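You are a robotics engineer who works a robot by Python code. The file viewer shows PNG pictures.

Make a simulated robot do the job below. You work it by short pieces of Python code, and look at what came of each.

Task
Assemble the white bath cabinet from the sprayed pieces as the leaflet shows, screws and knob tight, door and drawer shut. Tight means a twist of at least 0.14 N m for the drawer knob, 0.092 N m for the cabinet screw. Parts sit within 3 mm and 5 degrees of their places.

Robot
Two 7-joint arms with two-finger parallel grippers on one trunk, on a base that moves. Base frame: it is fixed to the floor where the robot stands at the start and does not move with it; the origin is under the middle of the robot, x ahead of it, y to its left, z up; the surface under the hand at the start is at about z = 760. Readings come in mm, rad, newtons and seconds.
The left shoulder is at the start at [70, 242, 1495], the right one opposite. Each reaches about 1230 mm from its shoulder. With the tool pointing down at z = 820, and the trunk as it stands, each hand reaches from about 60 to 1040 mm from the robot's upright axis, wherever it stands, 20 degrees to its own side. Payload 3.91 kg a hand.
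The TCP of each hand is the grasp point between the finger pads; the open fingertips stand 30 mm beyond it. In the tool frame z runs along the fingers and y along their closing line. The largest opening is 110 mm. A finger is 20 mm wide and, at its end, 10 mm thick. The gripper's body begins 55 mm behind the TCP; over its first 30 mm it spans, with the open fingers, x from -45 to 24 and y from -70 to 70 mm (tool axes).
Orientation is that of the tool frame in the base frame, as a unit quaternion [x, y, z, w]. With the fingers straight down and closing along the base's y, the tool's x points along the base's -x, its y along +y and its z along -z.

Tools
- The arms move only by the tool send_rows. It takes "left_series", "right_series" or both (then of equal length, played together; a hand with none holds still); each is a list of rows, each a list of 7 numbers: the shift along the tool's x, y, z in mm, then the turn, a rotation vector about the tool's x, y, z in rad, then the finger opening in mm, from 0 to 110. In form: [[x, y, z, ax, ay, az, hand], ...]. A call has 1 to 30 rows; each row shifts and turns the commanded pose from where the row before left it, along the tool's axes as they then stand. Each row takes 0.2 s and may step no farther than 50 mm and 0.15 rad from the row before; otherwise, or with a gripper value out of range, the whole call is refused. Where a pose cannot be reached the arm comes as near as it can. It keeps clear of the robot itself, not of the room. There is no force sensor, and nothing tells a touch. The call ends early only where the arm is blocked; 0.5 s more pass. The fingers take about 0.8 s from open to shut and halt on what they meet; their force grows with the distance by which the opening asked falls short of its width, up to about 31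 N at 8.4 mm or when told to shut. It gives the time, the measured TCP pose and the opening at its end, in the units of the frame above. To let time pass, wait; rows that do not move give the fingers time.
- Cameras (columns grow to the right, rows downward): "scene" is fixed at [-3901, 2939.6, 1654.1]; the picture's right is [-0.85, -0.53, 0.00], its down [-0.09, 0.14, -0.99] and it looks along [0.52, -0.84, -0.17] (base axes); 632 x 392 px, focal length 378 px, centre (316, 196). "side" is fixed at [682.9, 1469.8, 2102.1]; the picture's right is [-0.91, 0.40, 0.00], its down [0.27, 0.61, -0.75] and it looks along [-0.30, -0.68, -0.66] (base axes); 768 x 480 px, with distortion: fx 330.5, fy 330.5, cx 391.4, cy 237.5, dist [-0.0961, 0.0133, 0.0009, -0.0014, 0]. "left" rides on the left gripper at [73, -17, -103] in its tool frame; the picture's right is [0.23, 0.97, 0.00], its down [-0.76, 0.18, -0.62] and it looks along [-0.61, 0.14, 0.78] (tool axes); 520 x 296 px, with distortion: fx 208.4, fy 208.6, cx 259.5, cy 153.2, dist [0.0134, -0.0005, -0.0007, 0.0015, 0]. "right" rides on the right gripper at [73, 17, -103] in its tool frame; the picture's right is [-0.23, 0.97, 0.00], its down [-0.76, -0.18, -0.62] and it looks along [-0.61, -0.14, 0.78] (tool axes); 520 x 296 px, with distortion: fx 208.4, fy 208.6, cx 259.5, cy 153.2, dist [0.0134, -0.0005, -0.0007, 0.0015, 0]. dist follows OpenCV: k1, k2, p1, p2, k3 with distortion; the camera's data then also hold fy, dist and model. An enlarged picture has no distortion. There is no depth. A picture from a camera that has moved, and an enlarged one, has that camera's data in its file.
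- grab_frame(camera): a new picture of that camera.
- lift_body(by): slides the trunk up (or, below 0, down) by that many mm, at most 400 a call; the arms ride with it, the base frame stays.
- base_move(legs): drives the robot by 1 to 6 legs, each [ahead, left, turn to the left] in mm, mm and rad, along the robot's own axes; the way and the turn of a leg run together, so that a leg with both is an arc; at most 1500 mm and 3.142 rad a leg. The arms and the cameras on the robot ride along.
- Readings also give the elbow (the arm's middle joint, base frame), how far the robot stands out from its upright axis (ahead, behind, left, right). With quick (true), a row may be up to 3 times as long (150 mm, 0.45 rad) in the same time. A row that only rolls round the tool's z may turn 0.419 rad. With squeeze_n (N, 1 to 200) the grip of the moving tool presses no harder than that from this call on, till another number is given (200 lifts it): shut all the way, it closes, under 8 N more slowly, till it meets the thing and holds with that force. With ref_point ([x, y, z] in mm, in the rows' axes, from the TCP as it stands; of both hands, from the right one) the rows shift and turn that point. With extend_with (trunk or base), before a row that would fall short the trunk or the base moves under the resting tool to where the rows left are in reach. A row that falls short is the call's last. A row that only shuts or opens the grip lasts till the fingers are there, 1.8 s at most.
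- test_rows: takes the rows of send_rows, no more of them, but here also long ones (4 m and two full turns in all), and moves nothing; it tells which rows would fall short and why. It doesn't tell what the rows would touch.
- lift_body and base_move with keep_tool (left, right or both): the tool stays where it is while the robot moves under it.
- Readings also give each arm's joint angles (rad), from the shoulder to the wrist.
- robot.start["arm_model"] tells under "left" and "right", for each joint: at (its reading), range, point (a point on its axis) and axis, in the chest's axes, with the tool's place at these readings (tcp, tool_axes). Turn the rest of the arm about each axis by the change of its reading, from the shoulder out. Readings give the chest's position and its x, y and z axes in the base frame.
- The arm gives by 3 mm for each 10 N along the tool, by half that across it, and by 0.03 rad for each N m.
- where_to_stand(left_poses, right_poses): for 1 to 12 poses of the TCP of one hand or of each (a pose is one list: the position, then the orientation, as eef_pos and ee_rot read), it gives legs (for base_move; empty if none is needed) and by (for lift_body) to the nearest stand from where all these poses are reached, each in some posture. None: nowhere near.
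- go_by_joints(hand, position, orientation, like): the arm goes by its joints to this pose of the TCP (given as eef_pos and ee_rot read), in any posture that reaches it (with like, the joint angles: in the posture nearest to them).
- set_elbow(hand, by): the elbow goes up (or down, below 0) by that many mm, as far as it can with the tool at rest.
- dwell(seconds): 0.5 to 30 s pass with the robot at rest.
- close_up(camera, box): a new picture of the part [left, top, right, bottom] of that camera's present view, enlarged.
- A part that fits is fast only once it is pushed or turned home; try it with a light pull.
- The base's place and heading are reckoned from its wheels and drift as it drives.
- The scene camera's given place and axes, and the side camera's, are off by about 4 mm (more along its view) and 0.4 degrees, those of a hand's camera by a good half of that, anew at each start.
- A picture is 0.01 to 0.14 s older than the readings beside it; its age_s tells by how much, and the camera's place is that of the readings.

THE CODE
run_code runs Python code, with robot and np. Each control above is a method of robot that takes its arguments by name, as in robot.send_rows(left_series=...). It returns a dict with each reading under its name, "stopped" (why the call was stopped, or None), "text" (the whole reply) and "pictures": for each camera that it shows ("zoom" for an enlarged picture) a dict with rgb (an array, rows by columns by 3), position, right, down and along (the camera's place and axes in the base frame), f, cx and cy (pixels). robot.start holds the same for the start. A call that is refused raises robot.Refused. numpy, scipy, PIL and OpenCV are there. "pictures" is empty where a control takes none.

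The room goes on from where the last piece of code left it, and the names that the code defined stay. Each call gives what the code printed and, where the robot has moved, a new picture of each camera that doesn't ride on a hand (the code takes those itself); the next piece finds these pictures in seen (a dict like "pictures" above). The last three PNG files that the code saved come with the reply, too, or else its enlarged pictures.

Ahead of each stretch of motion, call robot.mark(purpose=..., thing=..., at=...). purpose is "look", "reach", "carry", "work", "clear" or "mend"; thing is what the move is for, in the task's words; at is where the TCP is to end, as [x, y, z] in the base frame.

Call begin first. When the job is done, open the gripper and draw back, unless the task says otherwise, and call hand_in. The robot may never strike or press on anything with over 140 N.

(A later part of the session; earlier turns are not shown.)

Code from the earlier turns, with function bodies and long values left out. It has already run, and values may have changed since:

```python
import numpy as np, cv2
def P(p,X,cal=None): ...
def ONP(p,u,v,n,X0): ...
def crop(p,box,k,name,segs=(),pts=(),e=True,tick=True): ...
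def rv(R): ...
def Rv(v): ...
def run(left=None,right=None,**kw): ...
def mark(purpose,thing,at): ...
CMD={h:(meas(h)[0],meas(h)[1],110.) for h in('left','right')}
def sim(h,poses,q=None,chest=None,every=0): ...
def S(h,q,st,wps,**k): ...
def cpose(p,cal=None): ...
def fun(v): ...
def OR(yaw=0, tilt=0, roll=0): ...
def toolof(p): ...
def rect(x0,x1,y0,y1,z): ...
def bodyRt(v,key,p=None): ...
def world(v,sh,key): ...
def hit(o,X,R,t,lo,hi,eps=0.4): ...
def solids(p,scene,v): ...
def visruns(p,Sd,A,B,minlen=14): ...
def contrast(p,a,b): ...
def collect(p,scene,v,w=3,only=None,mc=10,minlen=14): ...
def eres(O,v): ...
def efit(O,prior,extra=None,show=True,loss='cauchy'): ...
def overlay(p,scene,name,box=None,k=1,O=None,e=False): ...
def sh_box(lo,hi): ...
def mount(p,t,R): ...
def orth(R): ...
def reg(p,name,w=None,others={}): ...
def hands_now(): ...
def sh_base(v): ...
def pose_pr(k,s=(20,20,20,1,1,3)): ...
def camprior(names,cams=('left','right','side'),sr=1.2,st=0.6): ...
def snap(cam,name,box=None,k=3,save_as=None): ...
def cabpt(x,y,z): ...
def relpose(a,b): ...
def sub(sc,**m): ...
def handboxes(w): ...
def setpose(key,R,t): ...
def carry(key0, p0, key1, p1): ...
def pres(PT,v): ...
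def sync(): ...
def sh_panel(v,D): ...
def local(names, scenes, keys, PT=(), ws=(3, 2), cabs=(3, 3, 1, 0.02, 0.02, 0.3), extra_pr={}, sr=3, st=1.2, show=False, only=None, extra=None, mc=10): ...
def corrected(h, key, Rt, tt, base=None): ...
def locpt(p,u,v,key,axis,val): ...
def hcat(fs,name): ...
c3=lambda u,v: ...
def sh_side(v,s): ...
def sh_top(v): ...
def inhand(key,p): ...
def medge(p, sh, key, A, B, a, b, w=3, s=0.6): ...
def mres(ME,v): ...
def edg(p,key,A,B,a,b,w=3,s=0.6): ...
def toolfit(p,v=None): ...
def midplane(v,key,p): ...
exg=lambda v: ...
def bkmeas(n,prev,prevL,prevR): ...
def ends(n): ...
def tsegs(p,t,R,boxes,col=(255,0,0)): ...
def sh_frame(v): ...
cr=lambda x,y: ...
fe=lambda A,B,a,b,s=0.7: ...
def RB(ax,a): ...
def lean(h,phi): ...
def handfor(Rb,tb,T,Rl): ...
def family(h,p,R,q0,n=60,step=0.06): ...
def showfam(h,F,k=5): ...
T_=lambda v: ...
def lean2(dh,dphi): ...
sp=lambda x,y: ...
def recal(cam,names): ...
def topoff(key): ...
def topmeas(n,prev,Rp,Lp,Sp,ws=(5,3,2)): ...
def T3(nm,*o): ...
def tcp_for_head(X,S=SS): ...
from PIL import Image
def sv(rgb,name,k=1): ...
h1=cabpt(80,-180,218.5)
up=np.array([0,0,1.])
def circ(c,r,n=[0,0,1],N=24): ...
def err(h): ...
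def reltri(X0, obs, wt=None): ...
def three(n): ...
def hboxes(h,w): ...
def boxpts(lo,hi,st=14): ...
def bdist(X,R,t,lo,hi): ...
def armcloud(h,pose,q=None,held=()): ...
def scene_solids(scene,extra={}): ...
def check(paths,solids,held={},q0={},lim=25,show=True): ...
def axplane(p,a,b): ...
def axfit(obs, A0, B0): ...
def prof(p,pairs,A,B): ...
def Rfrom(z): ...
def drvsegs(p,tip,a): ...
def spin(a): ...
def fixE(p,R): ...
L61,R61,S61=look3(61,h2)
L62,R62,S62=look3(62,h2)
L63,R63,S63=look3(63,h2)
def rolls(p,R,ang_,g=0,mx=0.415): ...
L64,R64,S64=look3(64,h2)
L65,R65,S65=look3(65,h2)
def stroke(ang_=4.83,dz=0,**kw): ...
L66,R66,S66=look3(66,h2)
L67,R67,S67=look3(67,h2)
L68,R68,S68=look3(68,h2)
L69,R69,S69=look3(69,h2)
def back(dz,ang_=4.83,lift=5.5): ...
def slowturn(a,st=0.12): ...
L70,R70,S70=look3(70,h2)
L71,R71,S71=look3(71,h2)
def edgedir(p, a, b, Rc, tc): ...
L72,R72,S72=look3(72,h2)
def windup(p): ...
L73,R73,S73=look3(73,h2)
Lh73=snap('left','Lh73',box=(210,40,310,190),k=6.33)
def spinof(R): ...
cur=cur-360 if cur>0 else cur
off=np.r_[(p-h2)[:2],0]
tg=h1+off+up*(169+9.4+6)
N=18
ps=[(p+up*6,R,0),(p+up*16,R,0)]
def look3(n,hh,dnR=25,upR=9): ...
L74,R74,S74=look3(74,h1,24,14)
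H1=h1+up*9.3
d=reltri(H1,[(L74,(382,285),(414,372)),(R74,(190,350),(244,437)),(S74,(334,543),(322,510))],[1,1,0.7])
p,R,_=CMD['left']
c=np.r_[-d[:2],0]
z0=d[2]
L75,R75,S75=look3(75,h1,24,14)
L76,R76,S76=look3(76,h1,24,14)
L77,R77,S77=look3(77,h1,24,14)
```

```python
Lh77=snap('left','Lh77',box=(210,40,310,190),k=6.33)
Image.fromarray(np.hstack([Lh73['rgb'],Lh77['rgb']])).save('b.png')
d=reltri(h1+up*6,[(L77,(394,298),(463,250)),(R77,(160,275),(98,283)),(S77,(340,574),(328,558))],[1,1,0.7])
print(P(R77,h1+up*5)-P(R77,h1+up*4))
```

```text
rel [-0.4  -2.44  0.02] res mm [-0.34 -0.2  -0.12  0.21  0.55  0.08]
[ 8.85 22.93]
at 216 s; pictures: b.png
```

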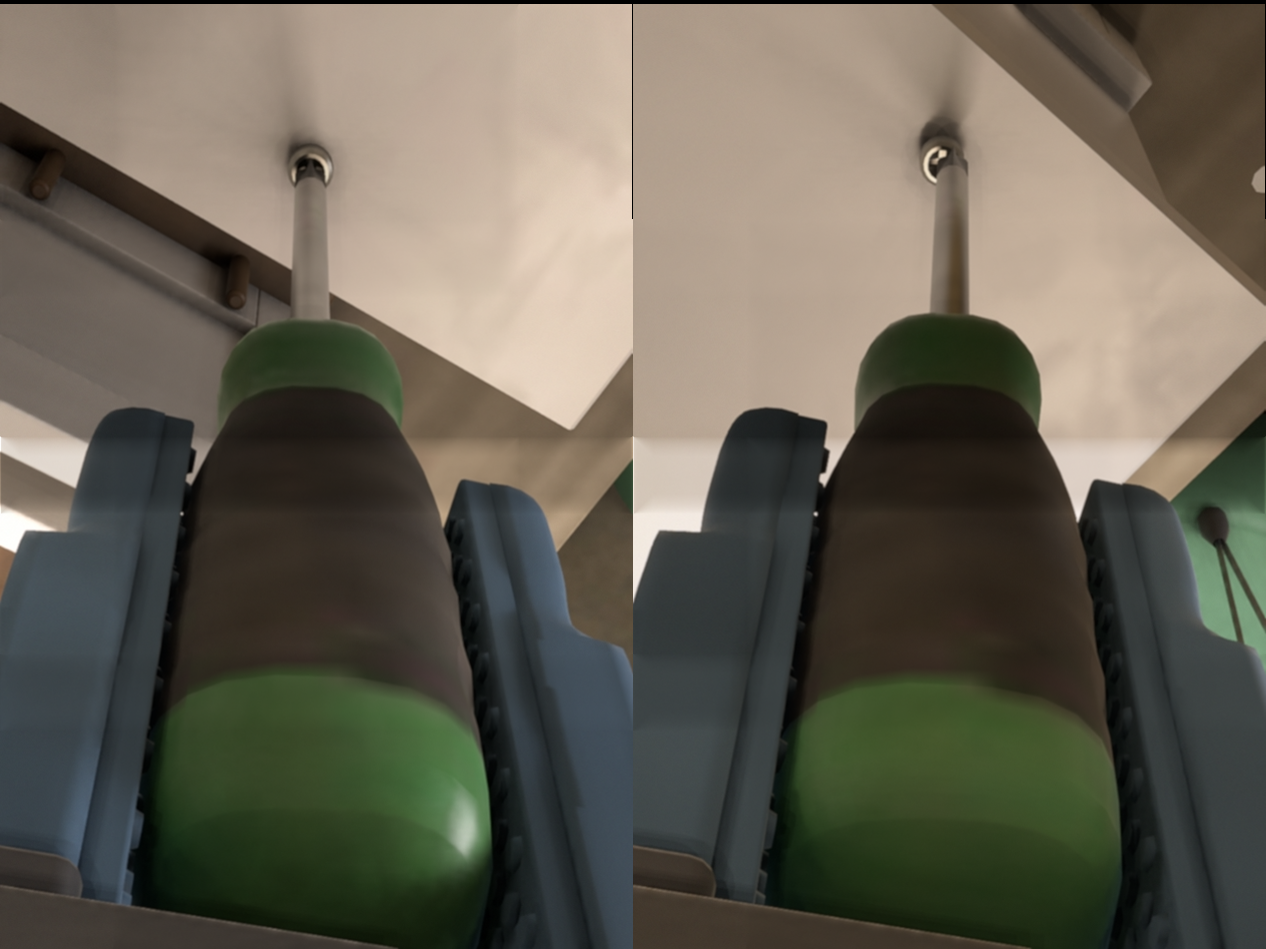

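```python
def tiptool(p,u,v):
    t,R=toolof(p);X=ONP(p,u,v,R[:,2],t+R[:,2]*153);return (R.T@(X-t))[:2]
for pp,u,v in ((L61,270,393),(L62,370,487),(L63,337,408),(L64,384,422),(L65,367,375),(L66,371,355),(L67,356,408),(L68,386,360),(L69,354,352),(L70,335,354),(L71,375,347),(L72,360,333),(L73,345,335),(L74,414,423),(L75,378,398),(L76,362,350),(L77,461,302)):
    print(pp['id'],tiptool(pp,u,v)-[2.9,-0.7])
```

```text
L61 [-0.72 -0.05]
L62 [-0.78 -0.06]
L63 [-0.73 -0.08]
L64 [-0.7  -0.04]
L65 [-0.65 -0.07]
L66 [-0.7   0.07]
L67 [-0.59  0.09]
L68 [0.71 0.11]
L69 [0.56 0.05]
L70 [0.34 0.09]
L71 [0.38 0.06]
L72 [-0.29  0.14]
L73 [ 0.08 -0.06]
L74 [1.51 0.04]
L75 [ 1.38 -0.07]
L76 [0.45 0.55]
L77 [2.6  1.08]
at 216 s; pictures: none, as the robot has not moved
```

```python
def intool(p,u,v,z):
    t,R=toolof(p);X=ONP(p,u,v,R[:,2],t+R[:,2]*z);return R.T@(X-t)
print('head in tool L77',intool(L77,394,298,168),'tip',intool(L77,463,250,168),'L76 head',intool(L76,360,320,166.2),'L75',intool(L75,373,365,166.2))
p,R,_=CMD['left']
hc=intool(L77,394,298,168);ecc=intool(L77,463,250,168);hc[2]=ecc[2]=0
pcen=p+R@hc*0.7
Rn=R@Rv([0,0,-4.74])
a=[(p+up*2,R,0),(p+up*4.5,R,0)]+rolls(p+up*4.5,R,-4.74)
tg=pcen-Rn@ecc+up*3.3
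a+=[(tg,Rn,0)]
mark('mend','cabinet screw',tg)
run(left=a)
L78,R78,S78=look3(78,h1,24,14)
```

```text
head in tool L77 [  1.02  -0.65 168.  ] tip [  2.92   1.13 168.  ] L76 head [  0.49   0.48 166.2 ] L75 [  1.53  -0.28 166.2 ]
t 219.8 rows 16
left pos [ 691.4  -43.8 1203.8] B [ 674.69 -157.31 1203.8 ] err [ 0.14 -1.37 -2.06] rot err mrad [ 5.1 -2.5 -4.8] w 29.3 q [1.381, -0.319, -1.524, 1.108, 1.351, -1.587, 1.906] elbow [491.4, 425.0, 1398.7]
at 220 s; pictures: scene, side, a.png
```

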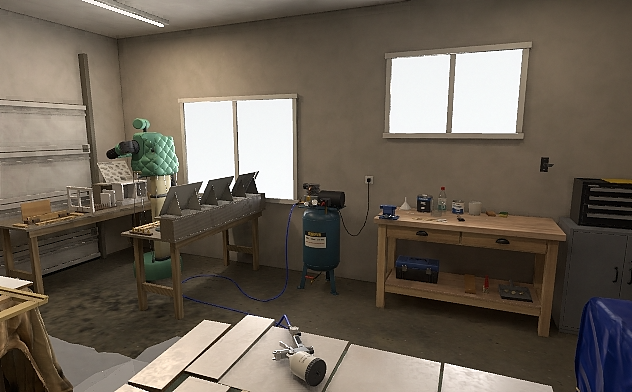

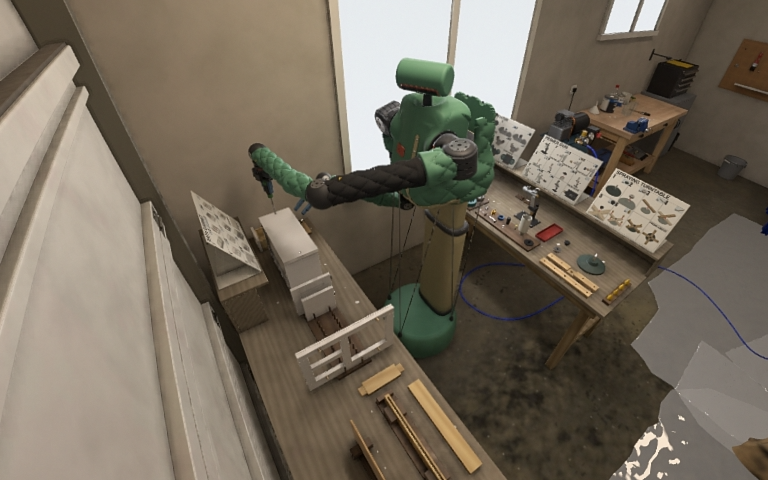

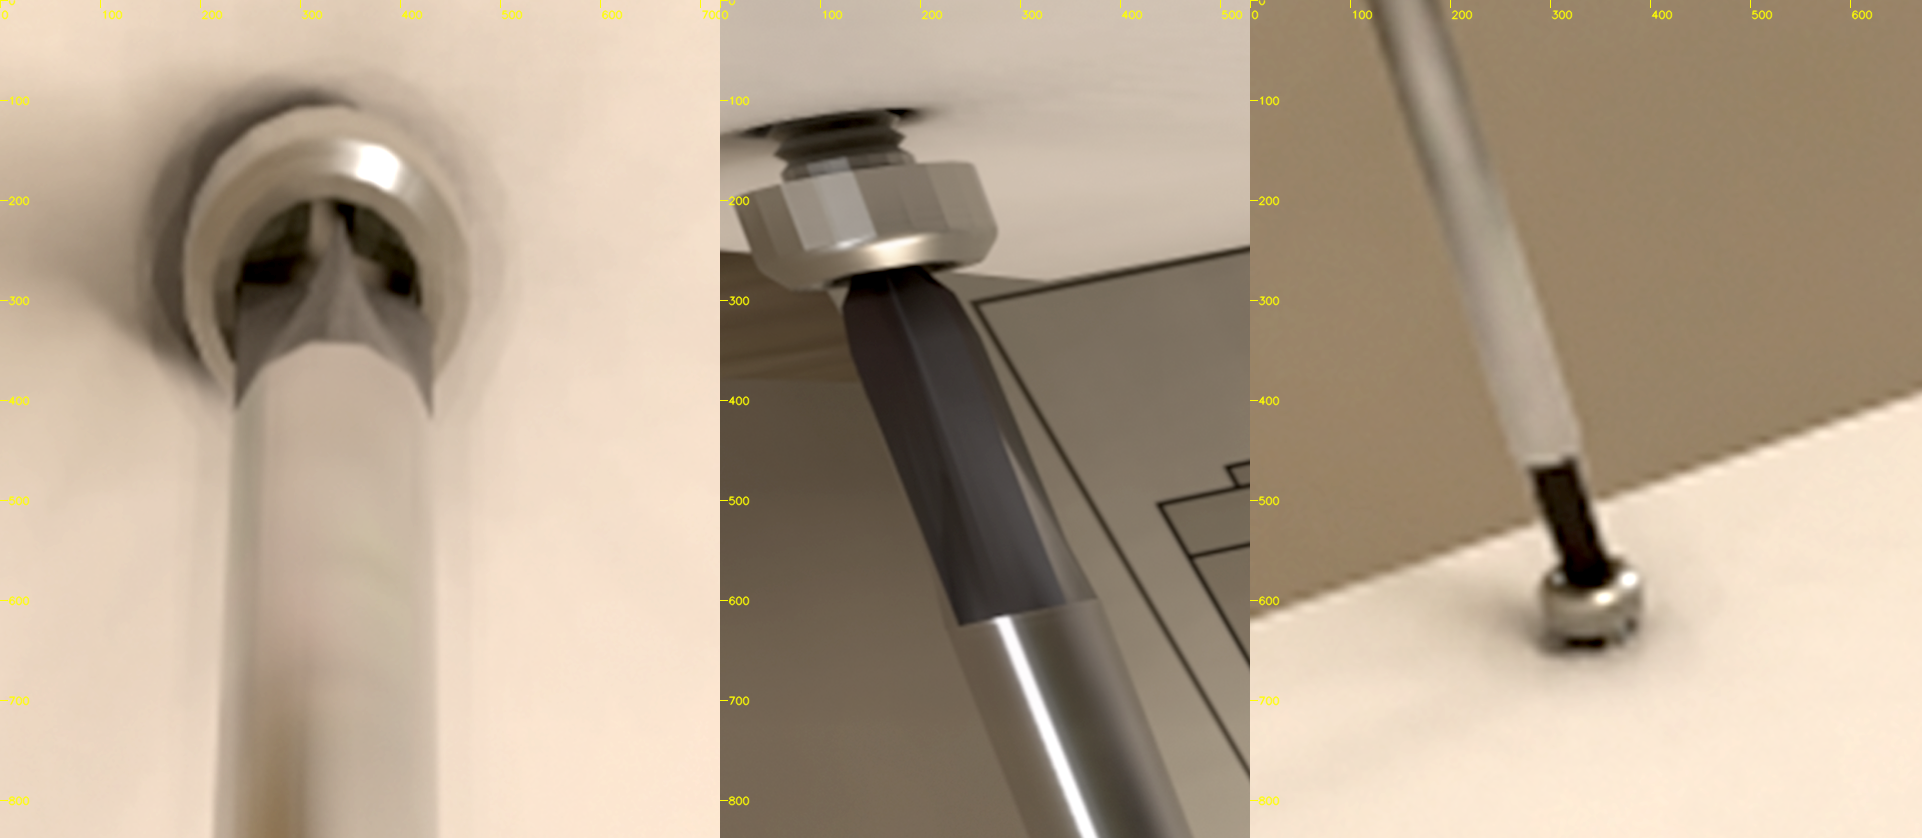

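```python
e=tiptool(L78,334,341)-[2.9,-0.7];print(e)
p,R,_=CMD['left']
p1=p-up*3.8;p2=p1+R@np.r_[e*1.15,0]
run(left=[(p-up*2,R,0),(p1,R,0),((p1+p2)/2,R,0),(p2,R,0)])
L79,R79,S79=look3(79,h1,24,14)
```

```text
[2.6 1.1]
t 221.0 rows 4
left pos [ 688.7  -42.7 1202.2] B [ 672.21 -155.78 1202.2 ] err [0.58 0.55 0.14] rot err mrad [ 0.  -6.3  1.6] w 29.3 q [1.374, -0.314, -1.524, 1.124, 1.342, -1.58, 1.923] elbow [495.2, 427.1, 1398.2]
at 221 s; pictures: scene, side, a.png
```

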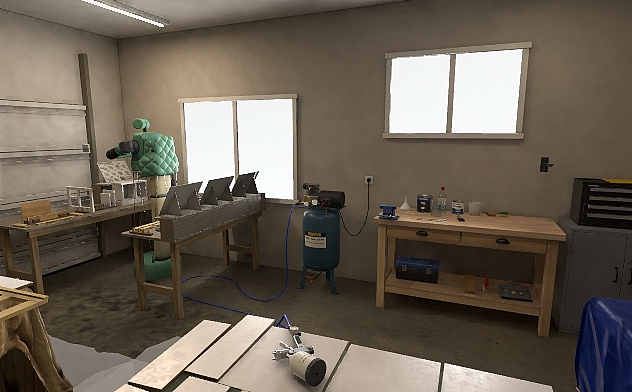

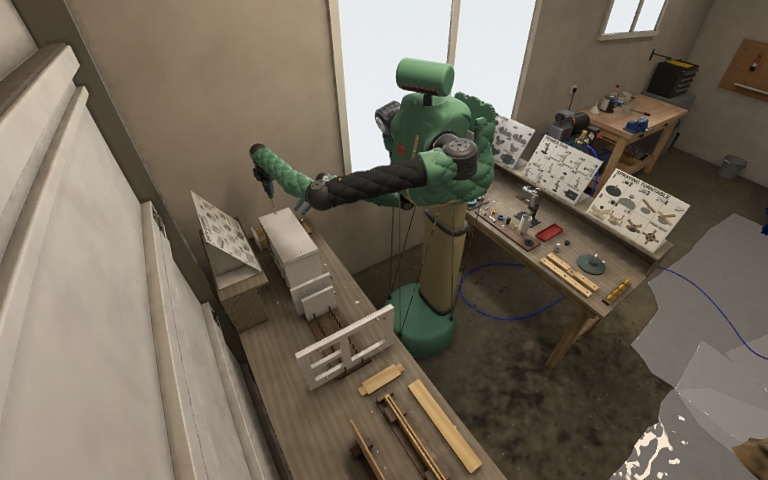

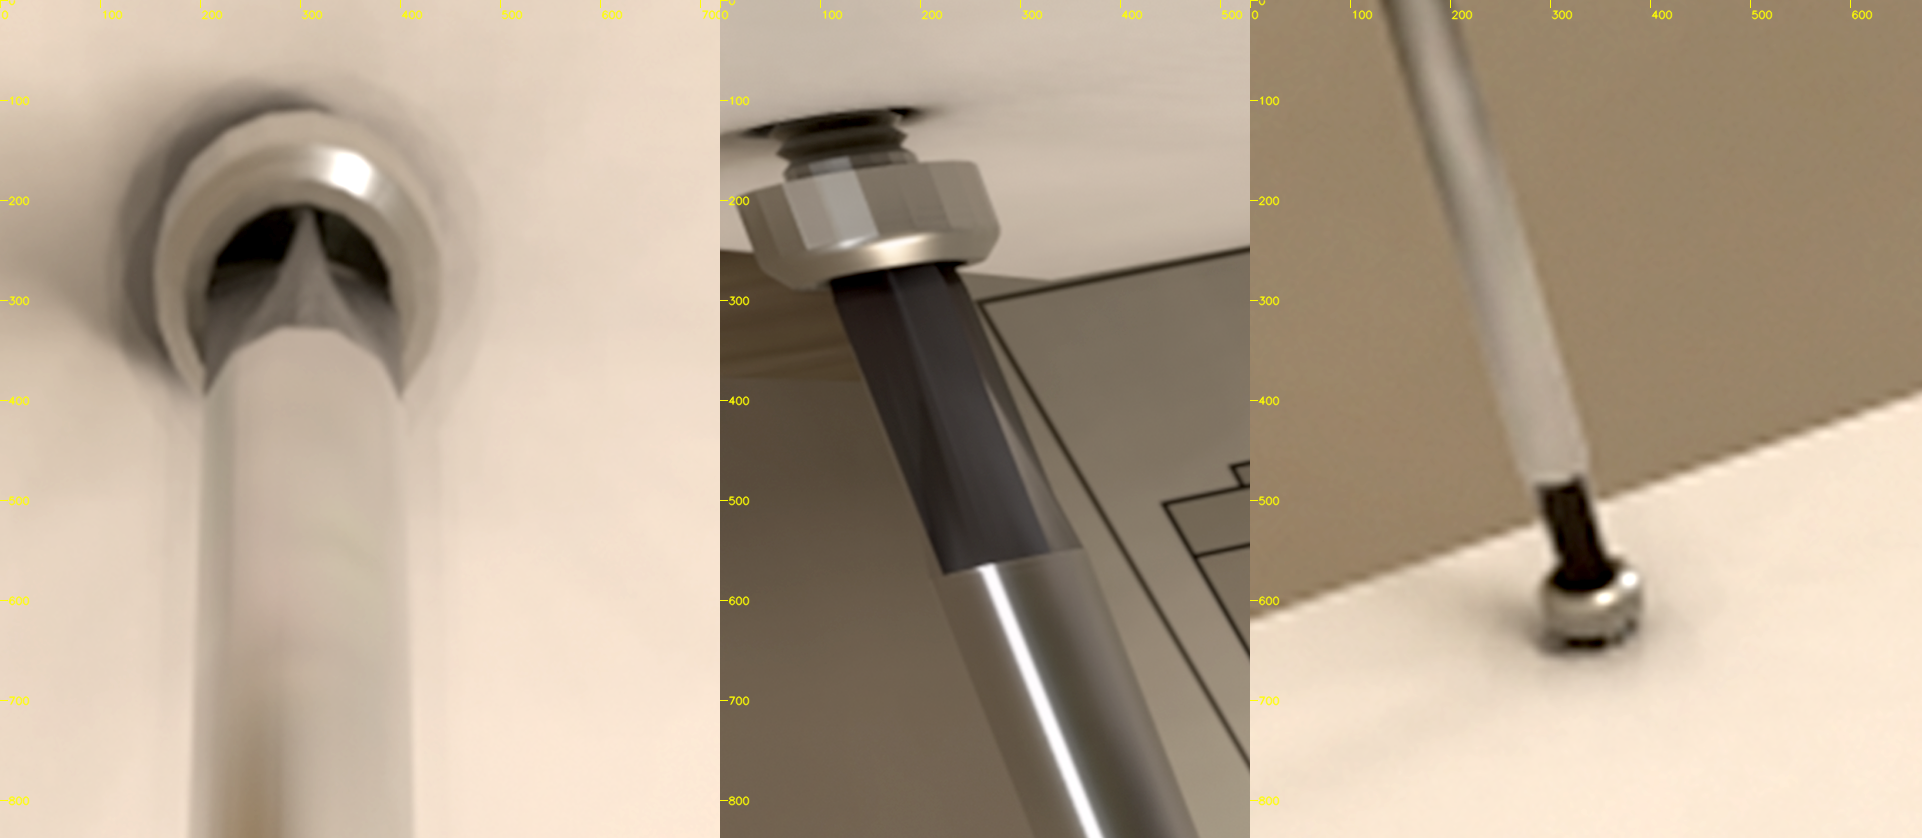

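```python
print(tiptool(L79,303,326)-[2.9,-0.7])
mark('work','cabinet screw',CMD['left'][0]-up*2.5)
stroke(4.83,1.0,squeeze_n=200)
L80,R80,S80=look3(80,h1,24,14);Image.open('a.png').save('b.png')
Lw80=snap('left','Lw80',box=(60,0,460,215),k=3);print(windup(Lw80));C80=CMD['left']
p,R,_=CMD['left']
a=[(p+up*3,R,0),(p+up*6,R,0)]+rolls(p+up*6,R,-4.83);a+=[(p+up*3.5,a[-1][1],0)]
run(left=a)
L81,R81,S81=look3(81,h1,24,14)
```

```text
[0.69 0.22]
t 224.4 rows 14
left pos [ 688.   -43.2 1200.3] B [ 671.43 -156.16 1200.3 ] err [-0.12  0.05 -0.76] rot err mrad [ 1.7 -1.   0.8] w 29.1 q [1.477, -0.318, -1.658, 1.121, 1.506, -1.477, -2.896] elbow [499.1, 428.9, 1446.2]
[(np.float64(3.8), 0.04, 137), (np.float64(0.9), 0.07, 250)]
t 228.1 rows 16
left pos [ 688.   -43.9 1204. ] B [ 671.32 -156.85 1204.  ] err [-0.12 -0.65 -0.56] rot err mrad [-0.6 -4.4 -1. ] w 29.1 q [1.384, -0.314, -1.531, 1.124, 1.358, -1.576, 1.922] elbow [487.9, 427.5, 1403.4]
at 228 s; pictures: scene, side, b.png, a.png
```

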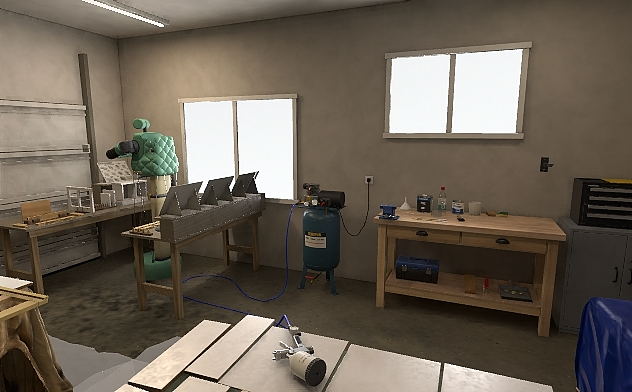

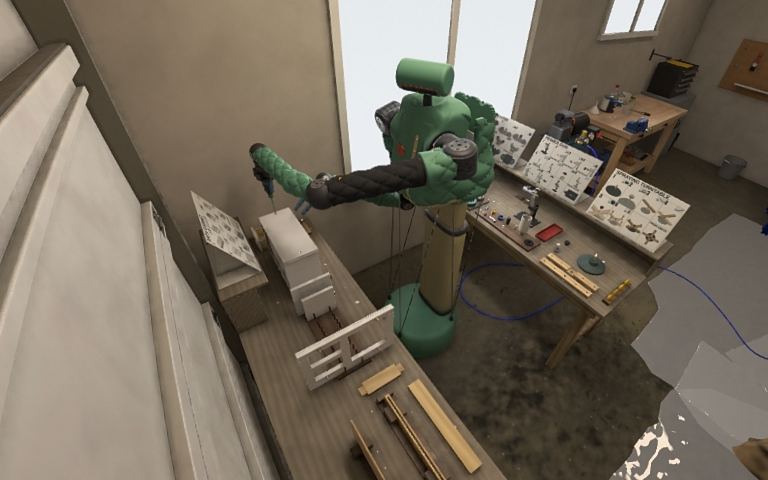

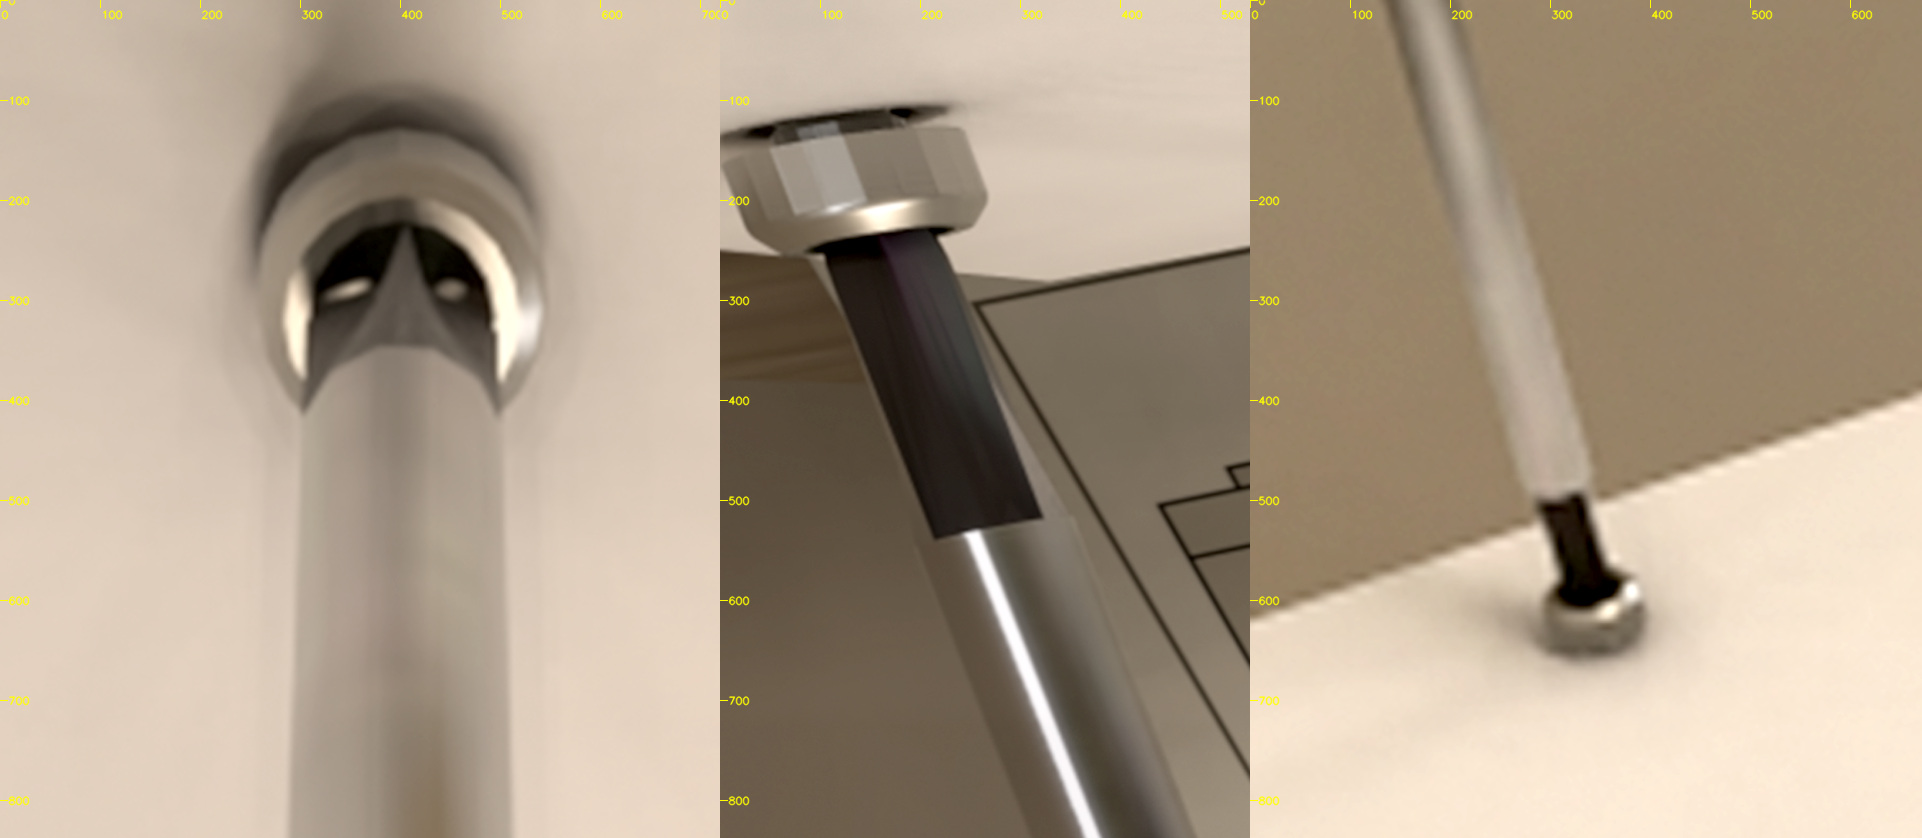

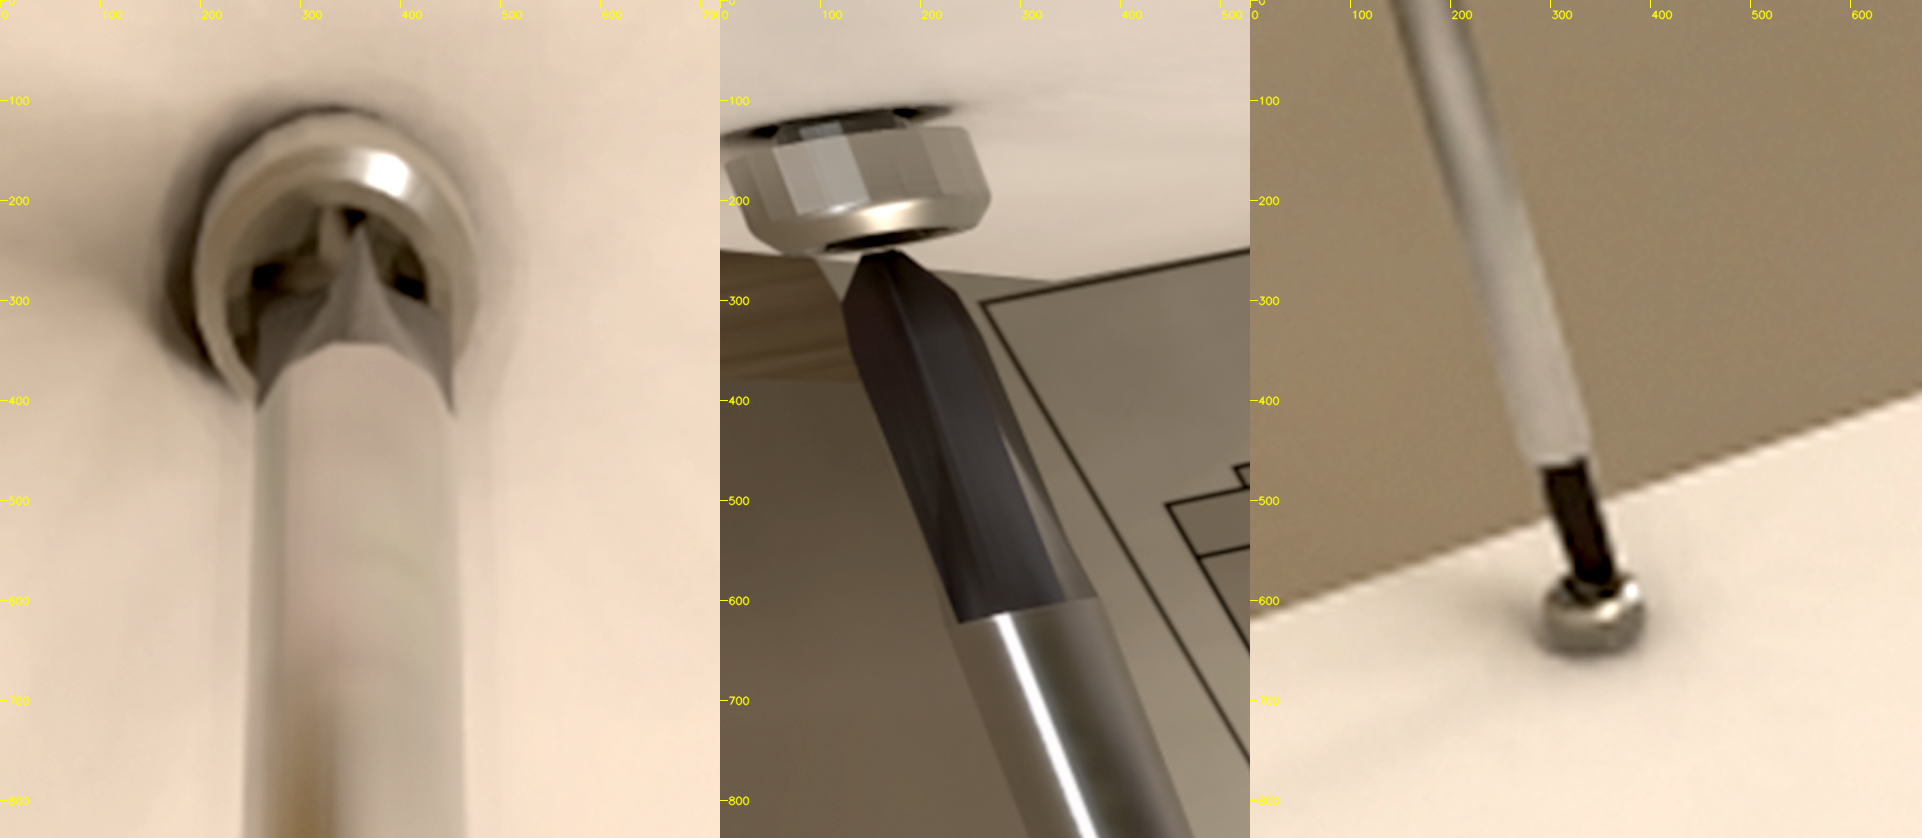

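```python
p,R,_=CMD['left']
c=intool(L81,338,296,167.6)-intool(L81,356,292,167.2);c[2]=0;print(c)
p1=p+R@c*0.7-up*6.0
run(left=[(p+R@c*0.7-up*2.5,R,0),(p1,R,0),(p1,R,0)]+rolls(p1,R,3.0))
L82,R82,S82=look3(82,h1,24,14);Image.open('a.png').save('b.png')
```

```text
[-0.36 -0.5   0.  ]
t 231.0 rows 12
left pos [ 687.4  -42.9 1199.6] B [ 670.89 -155.77 1199.6 ] err [-1.13  0.47  1.04] rot err mrad [-6.3 -0.5 -7.8] w 29.1 q [1.459, -0.314, -1.632, 1.122, 1.482, -1.492, -1.073] elbow [497.1, 428.7, 1432.8]
at 231 s; pictures: scene, side, a.png, b.png
```

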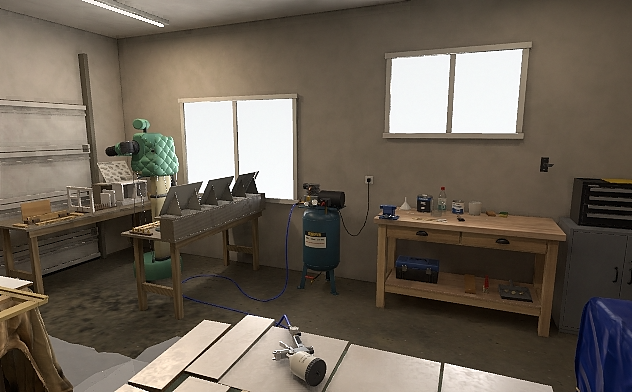

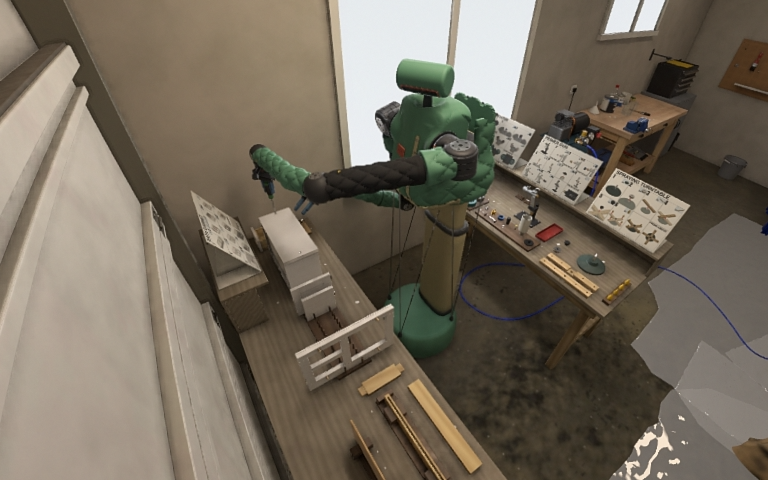

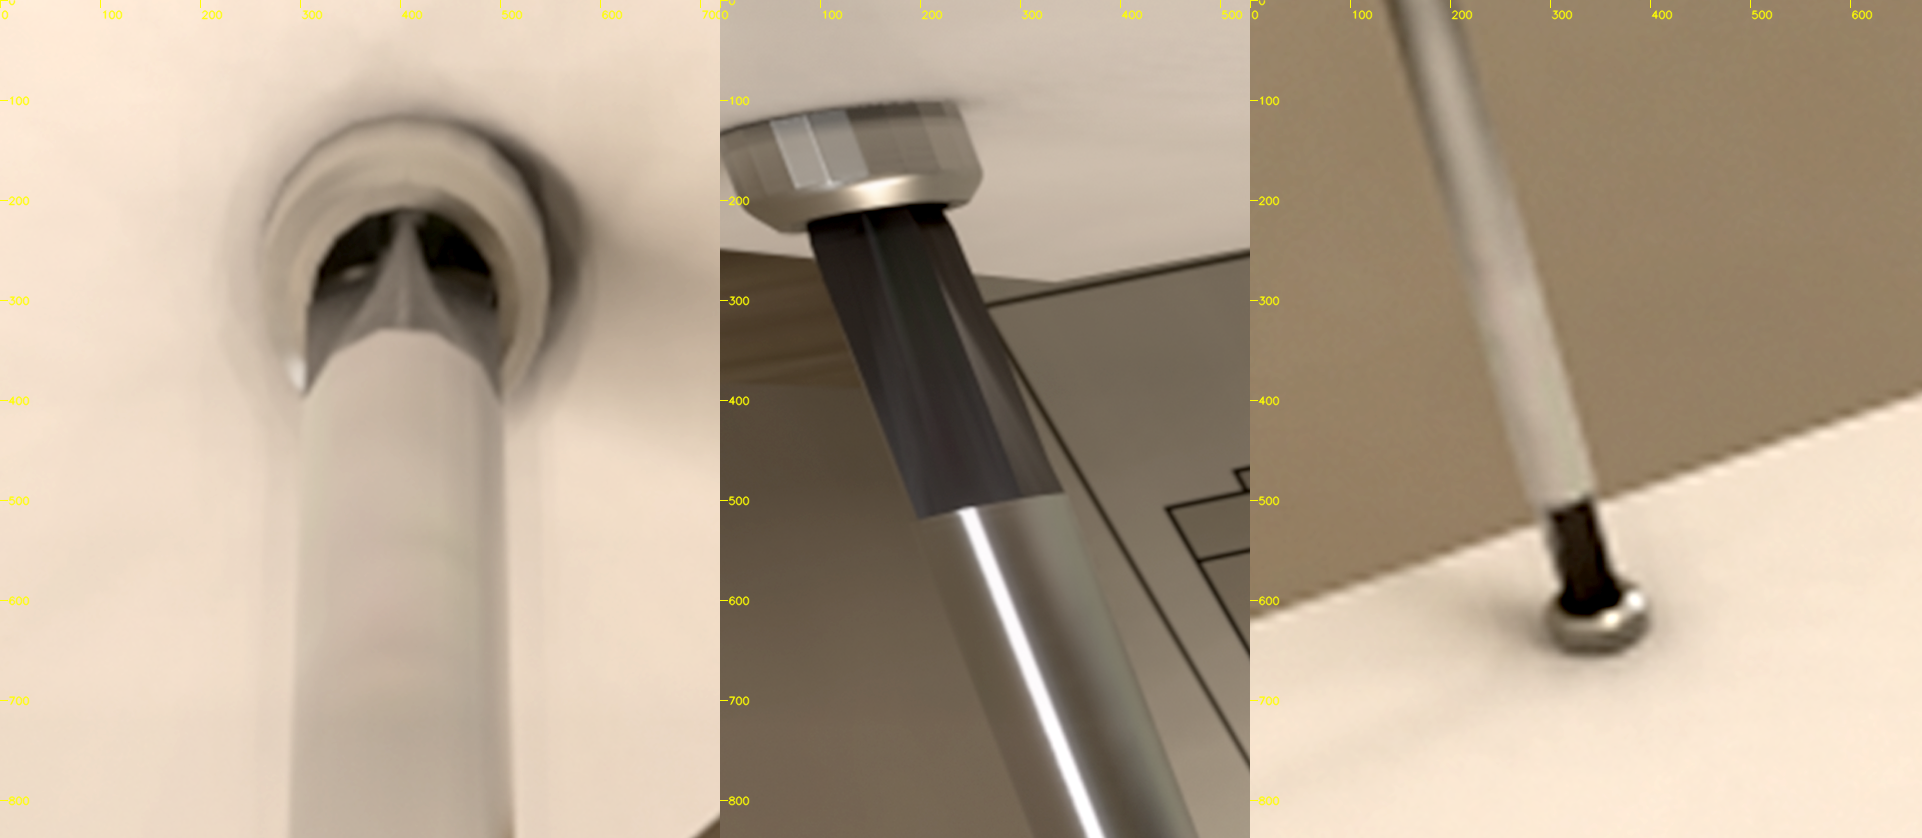

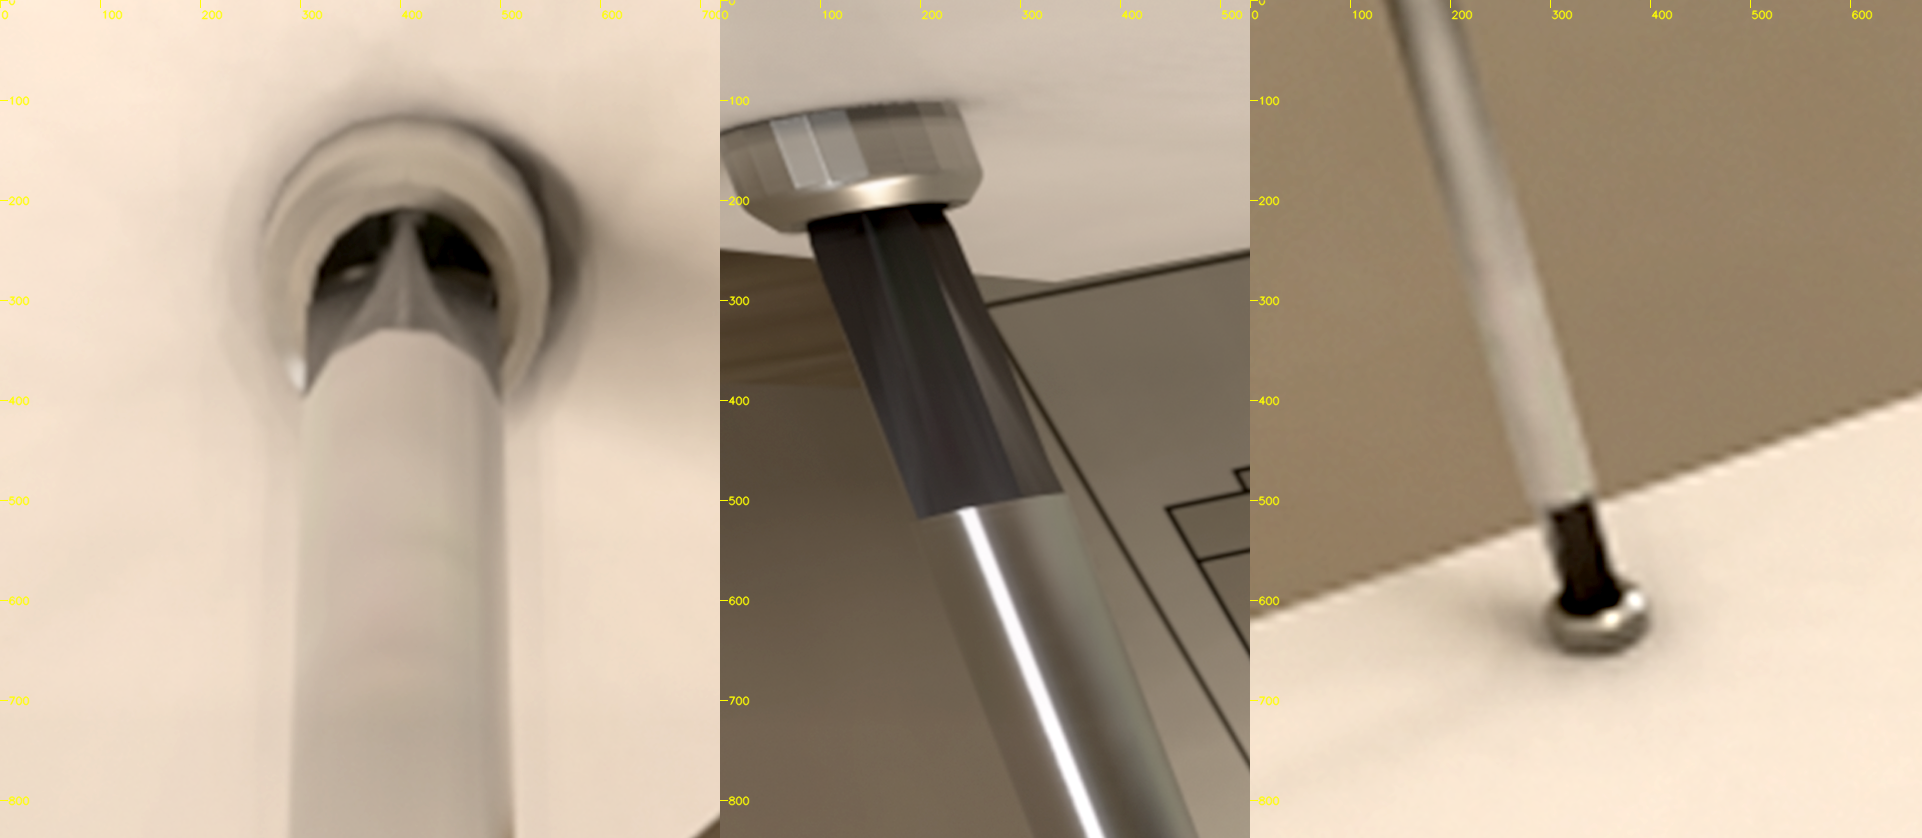

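```python
p,R,_=CMD['left'];p=p-up*0.6;n=13
run(left=[(p,R@Rv([0,0,1.83*(i+1)/n]),0) for i in range(n)],squeeze_n=12)
L83,R83,S83=look3(83,h1,24,14)
Lw83=snap('left','Lw83',box=(60,0,460,215),k=3,save_as='b.png');print(windup(Lw83))
```

```text
t 234.0 rows 13
left pos [ 687.3  -43.8 1199.4] B [ 670.65 -156.64 1199.4 ] err [-1.23 -0.43  1.44] rot err mrad [5.5 1.5 5.2] w 29.4 q [1.48, -0.325, -1.669, 1.107, 1.522, -1.473, -2.897] elbow [498.9, 423.4, 1447.9]
[(np.float64(1.3), 0.05, 136), (np.float64(-2.1), 0.08, 245)]
at 234 s; pictures: scene, side, a.png, b.png
```

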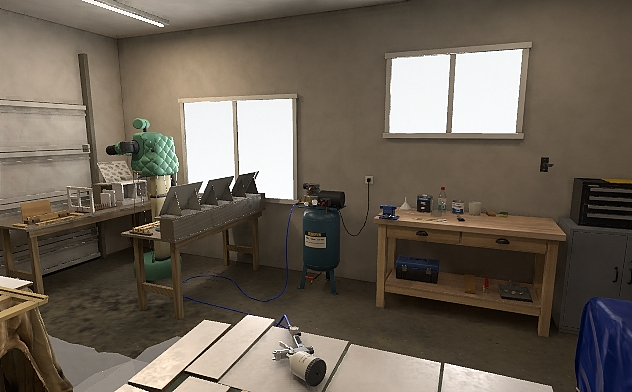

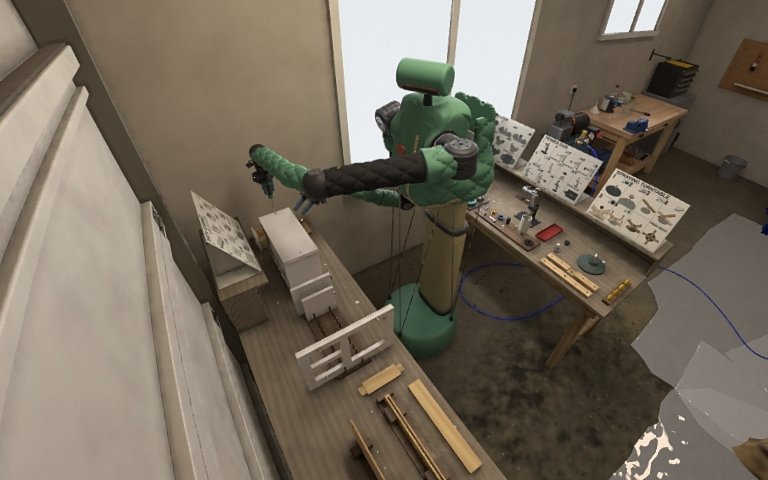

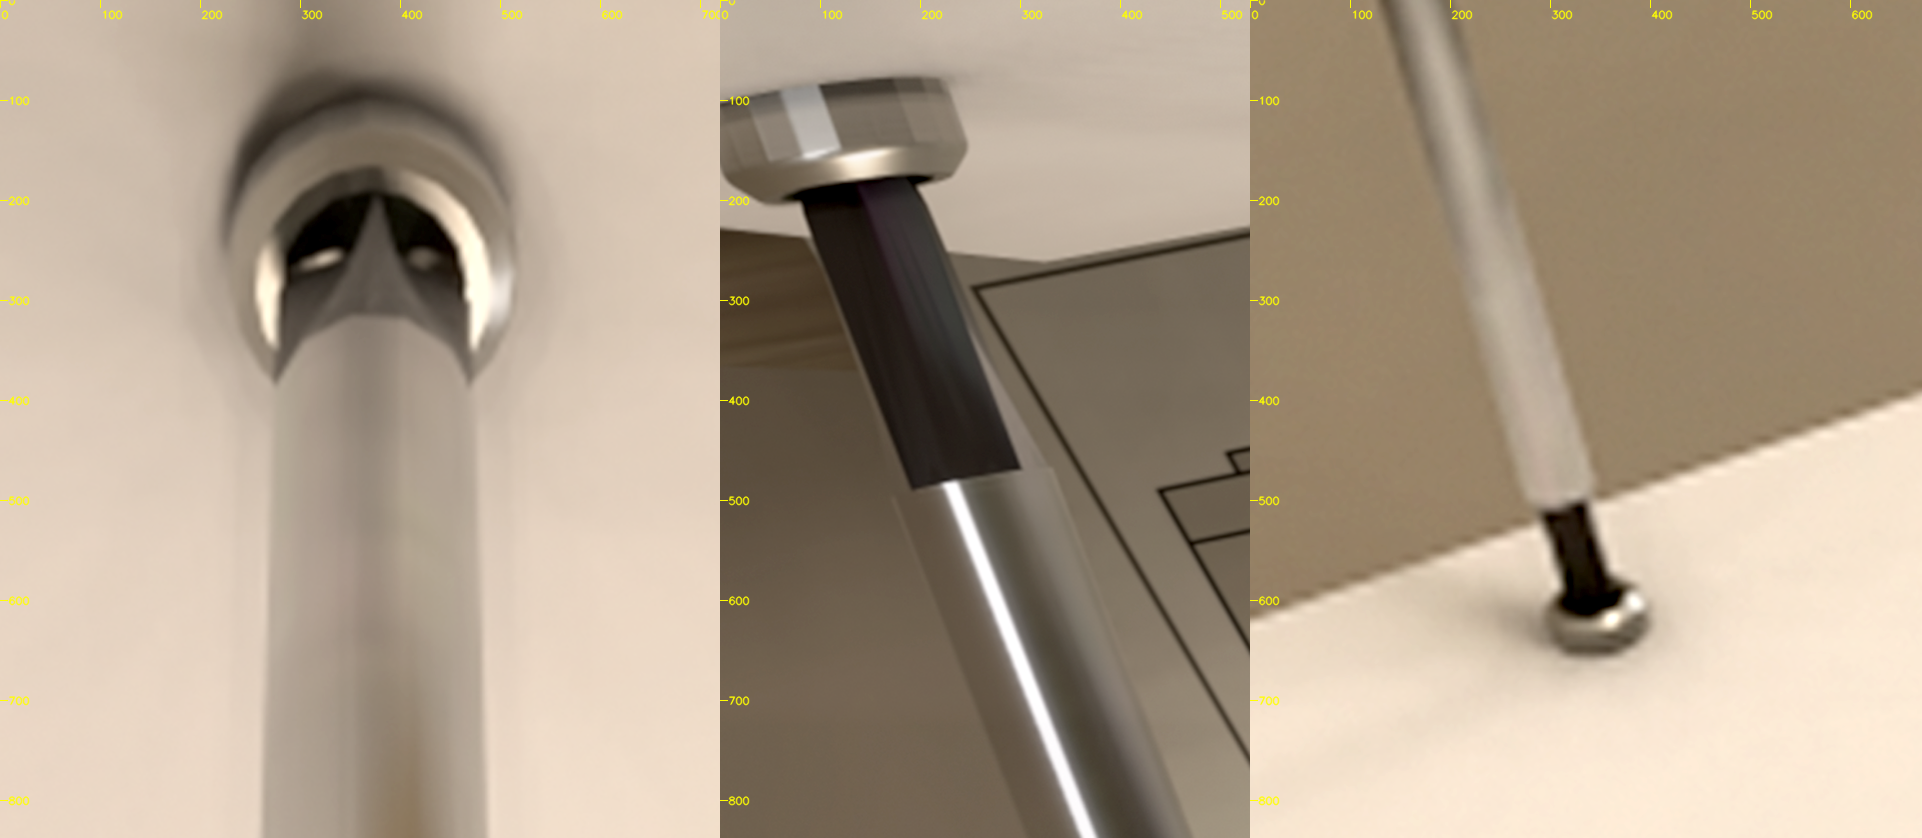

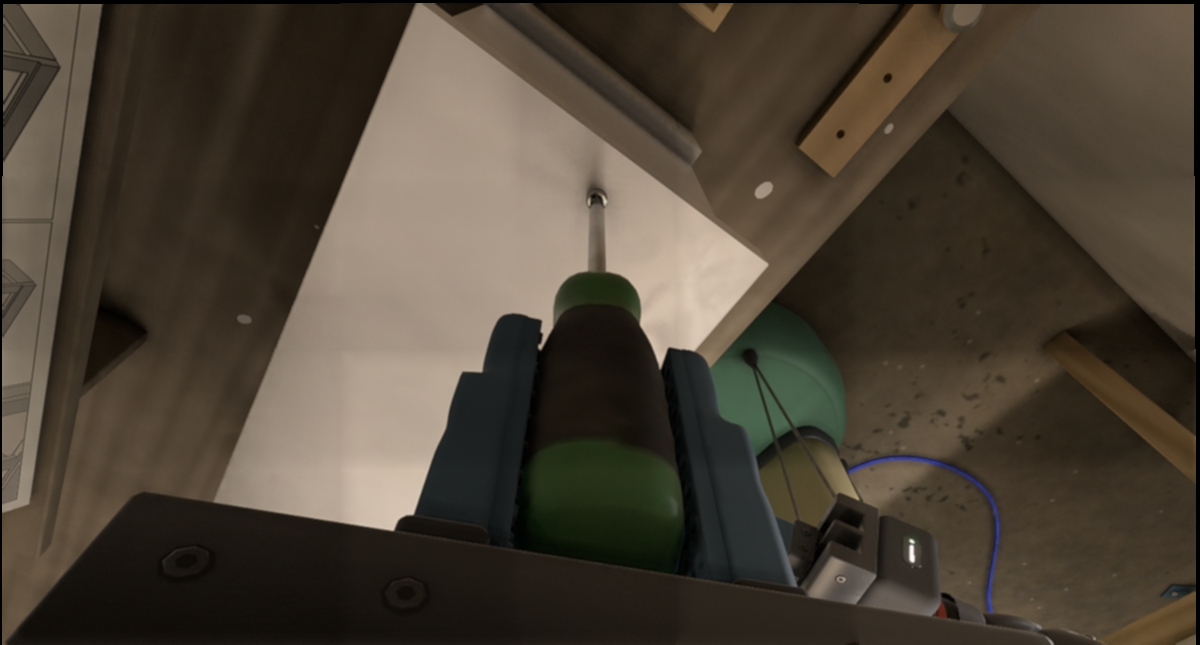

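```python
p,R,_=CMD['left'];PF=p.copy()
a=[(p+up*3.5,R,0),(p+up*7,R,0)]+rolls(p+up*7,R,-1.69);a+=[(p+up*5,a[-1][1],0)]
run(left=a,squeeze_n=200)
L84,R84,S84=look3(84,h1,24,18)
```

```text
t 236.2 rows 9
left pos [ 688.   -43.8 1202.4] B [ 671.34 -156.75 1202.4 ] err [-0.53 -0.43 -0.56] rot err mrad [ 1.9  0.6 -6.4] w 28.7 q [1.468, -0.318, -1.641, 1.119, 1.492, -1.492, -1.211] elbow [498.1, 425.5, 1441.7]
at 236 s; pictures: scene, side, a.png
```

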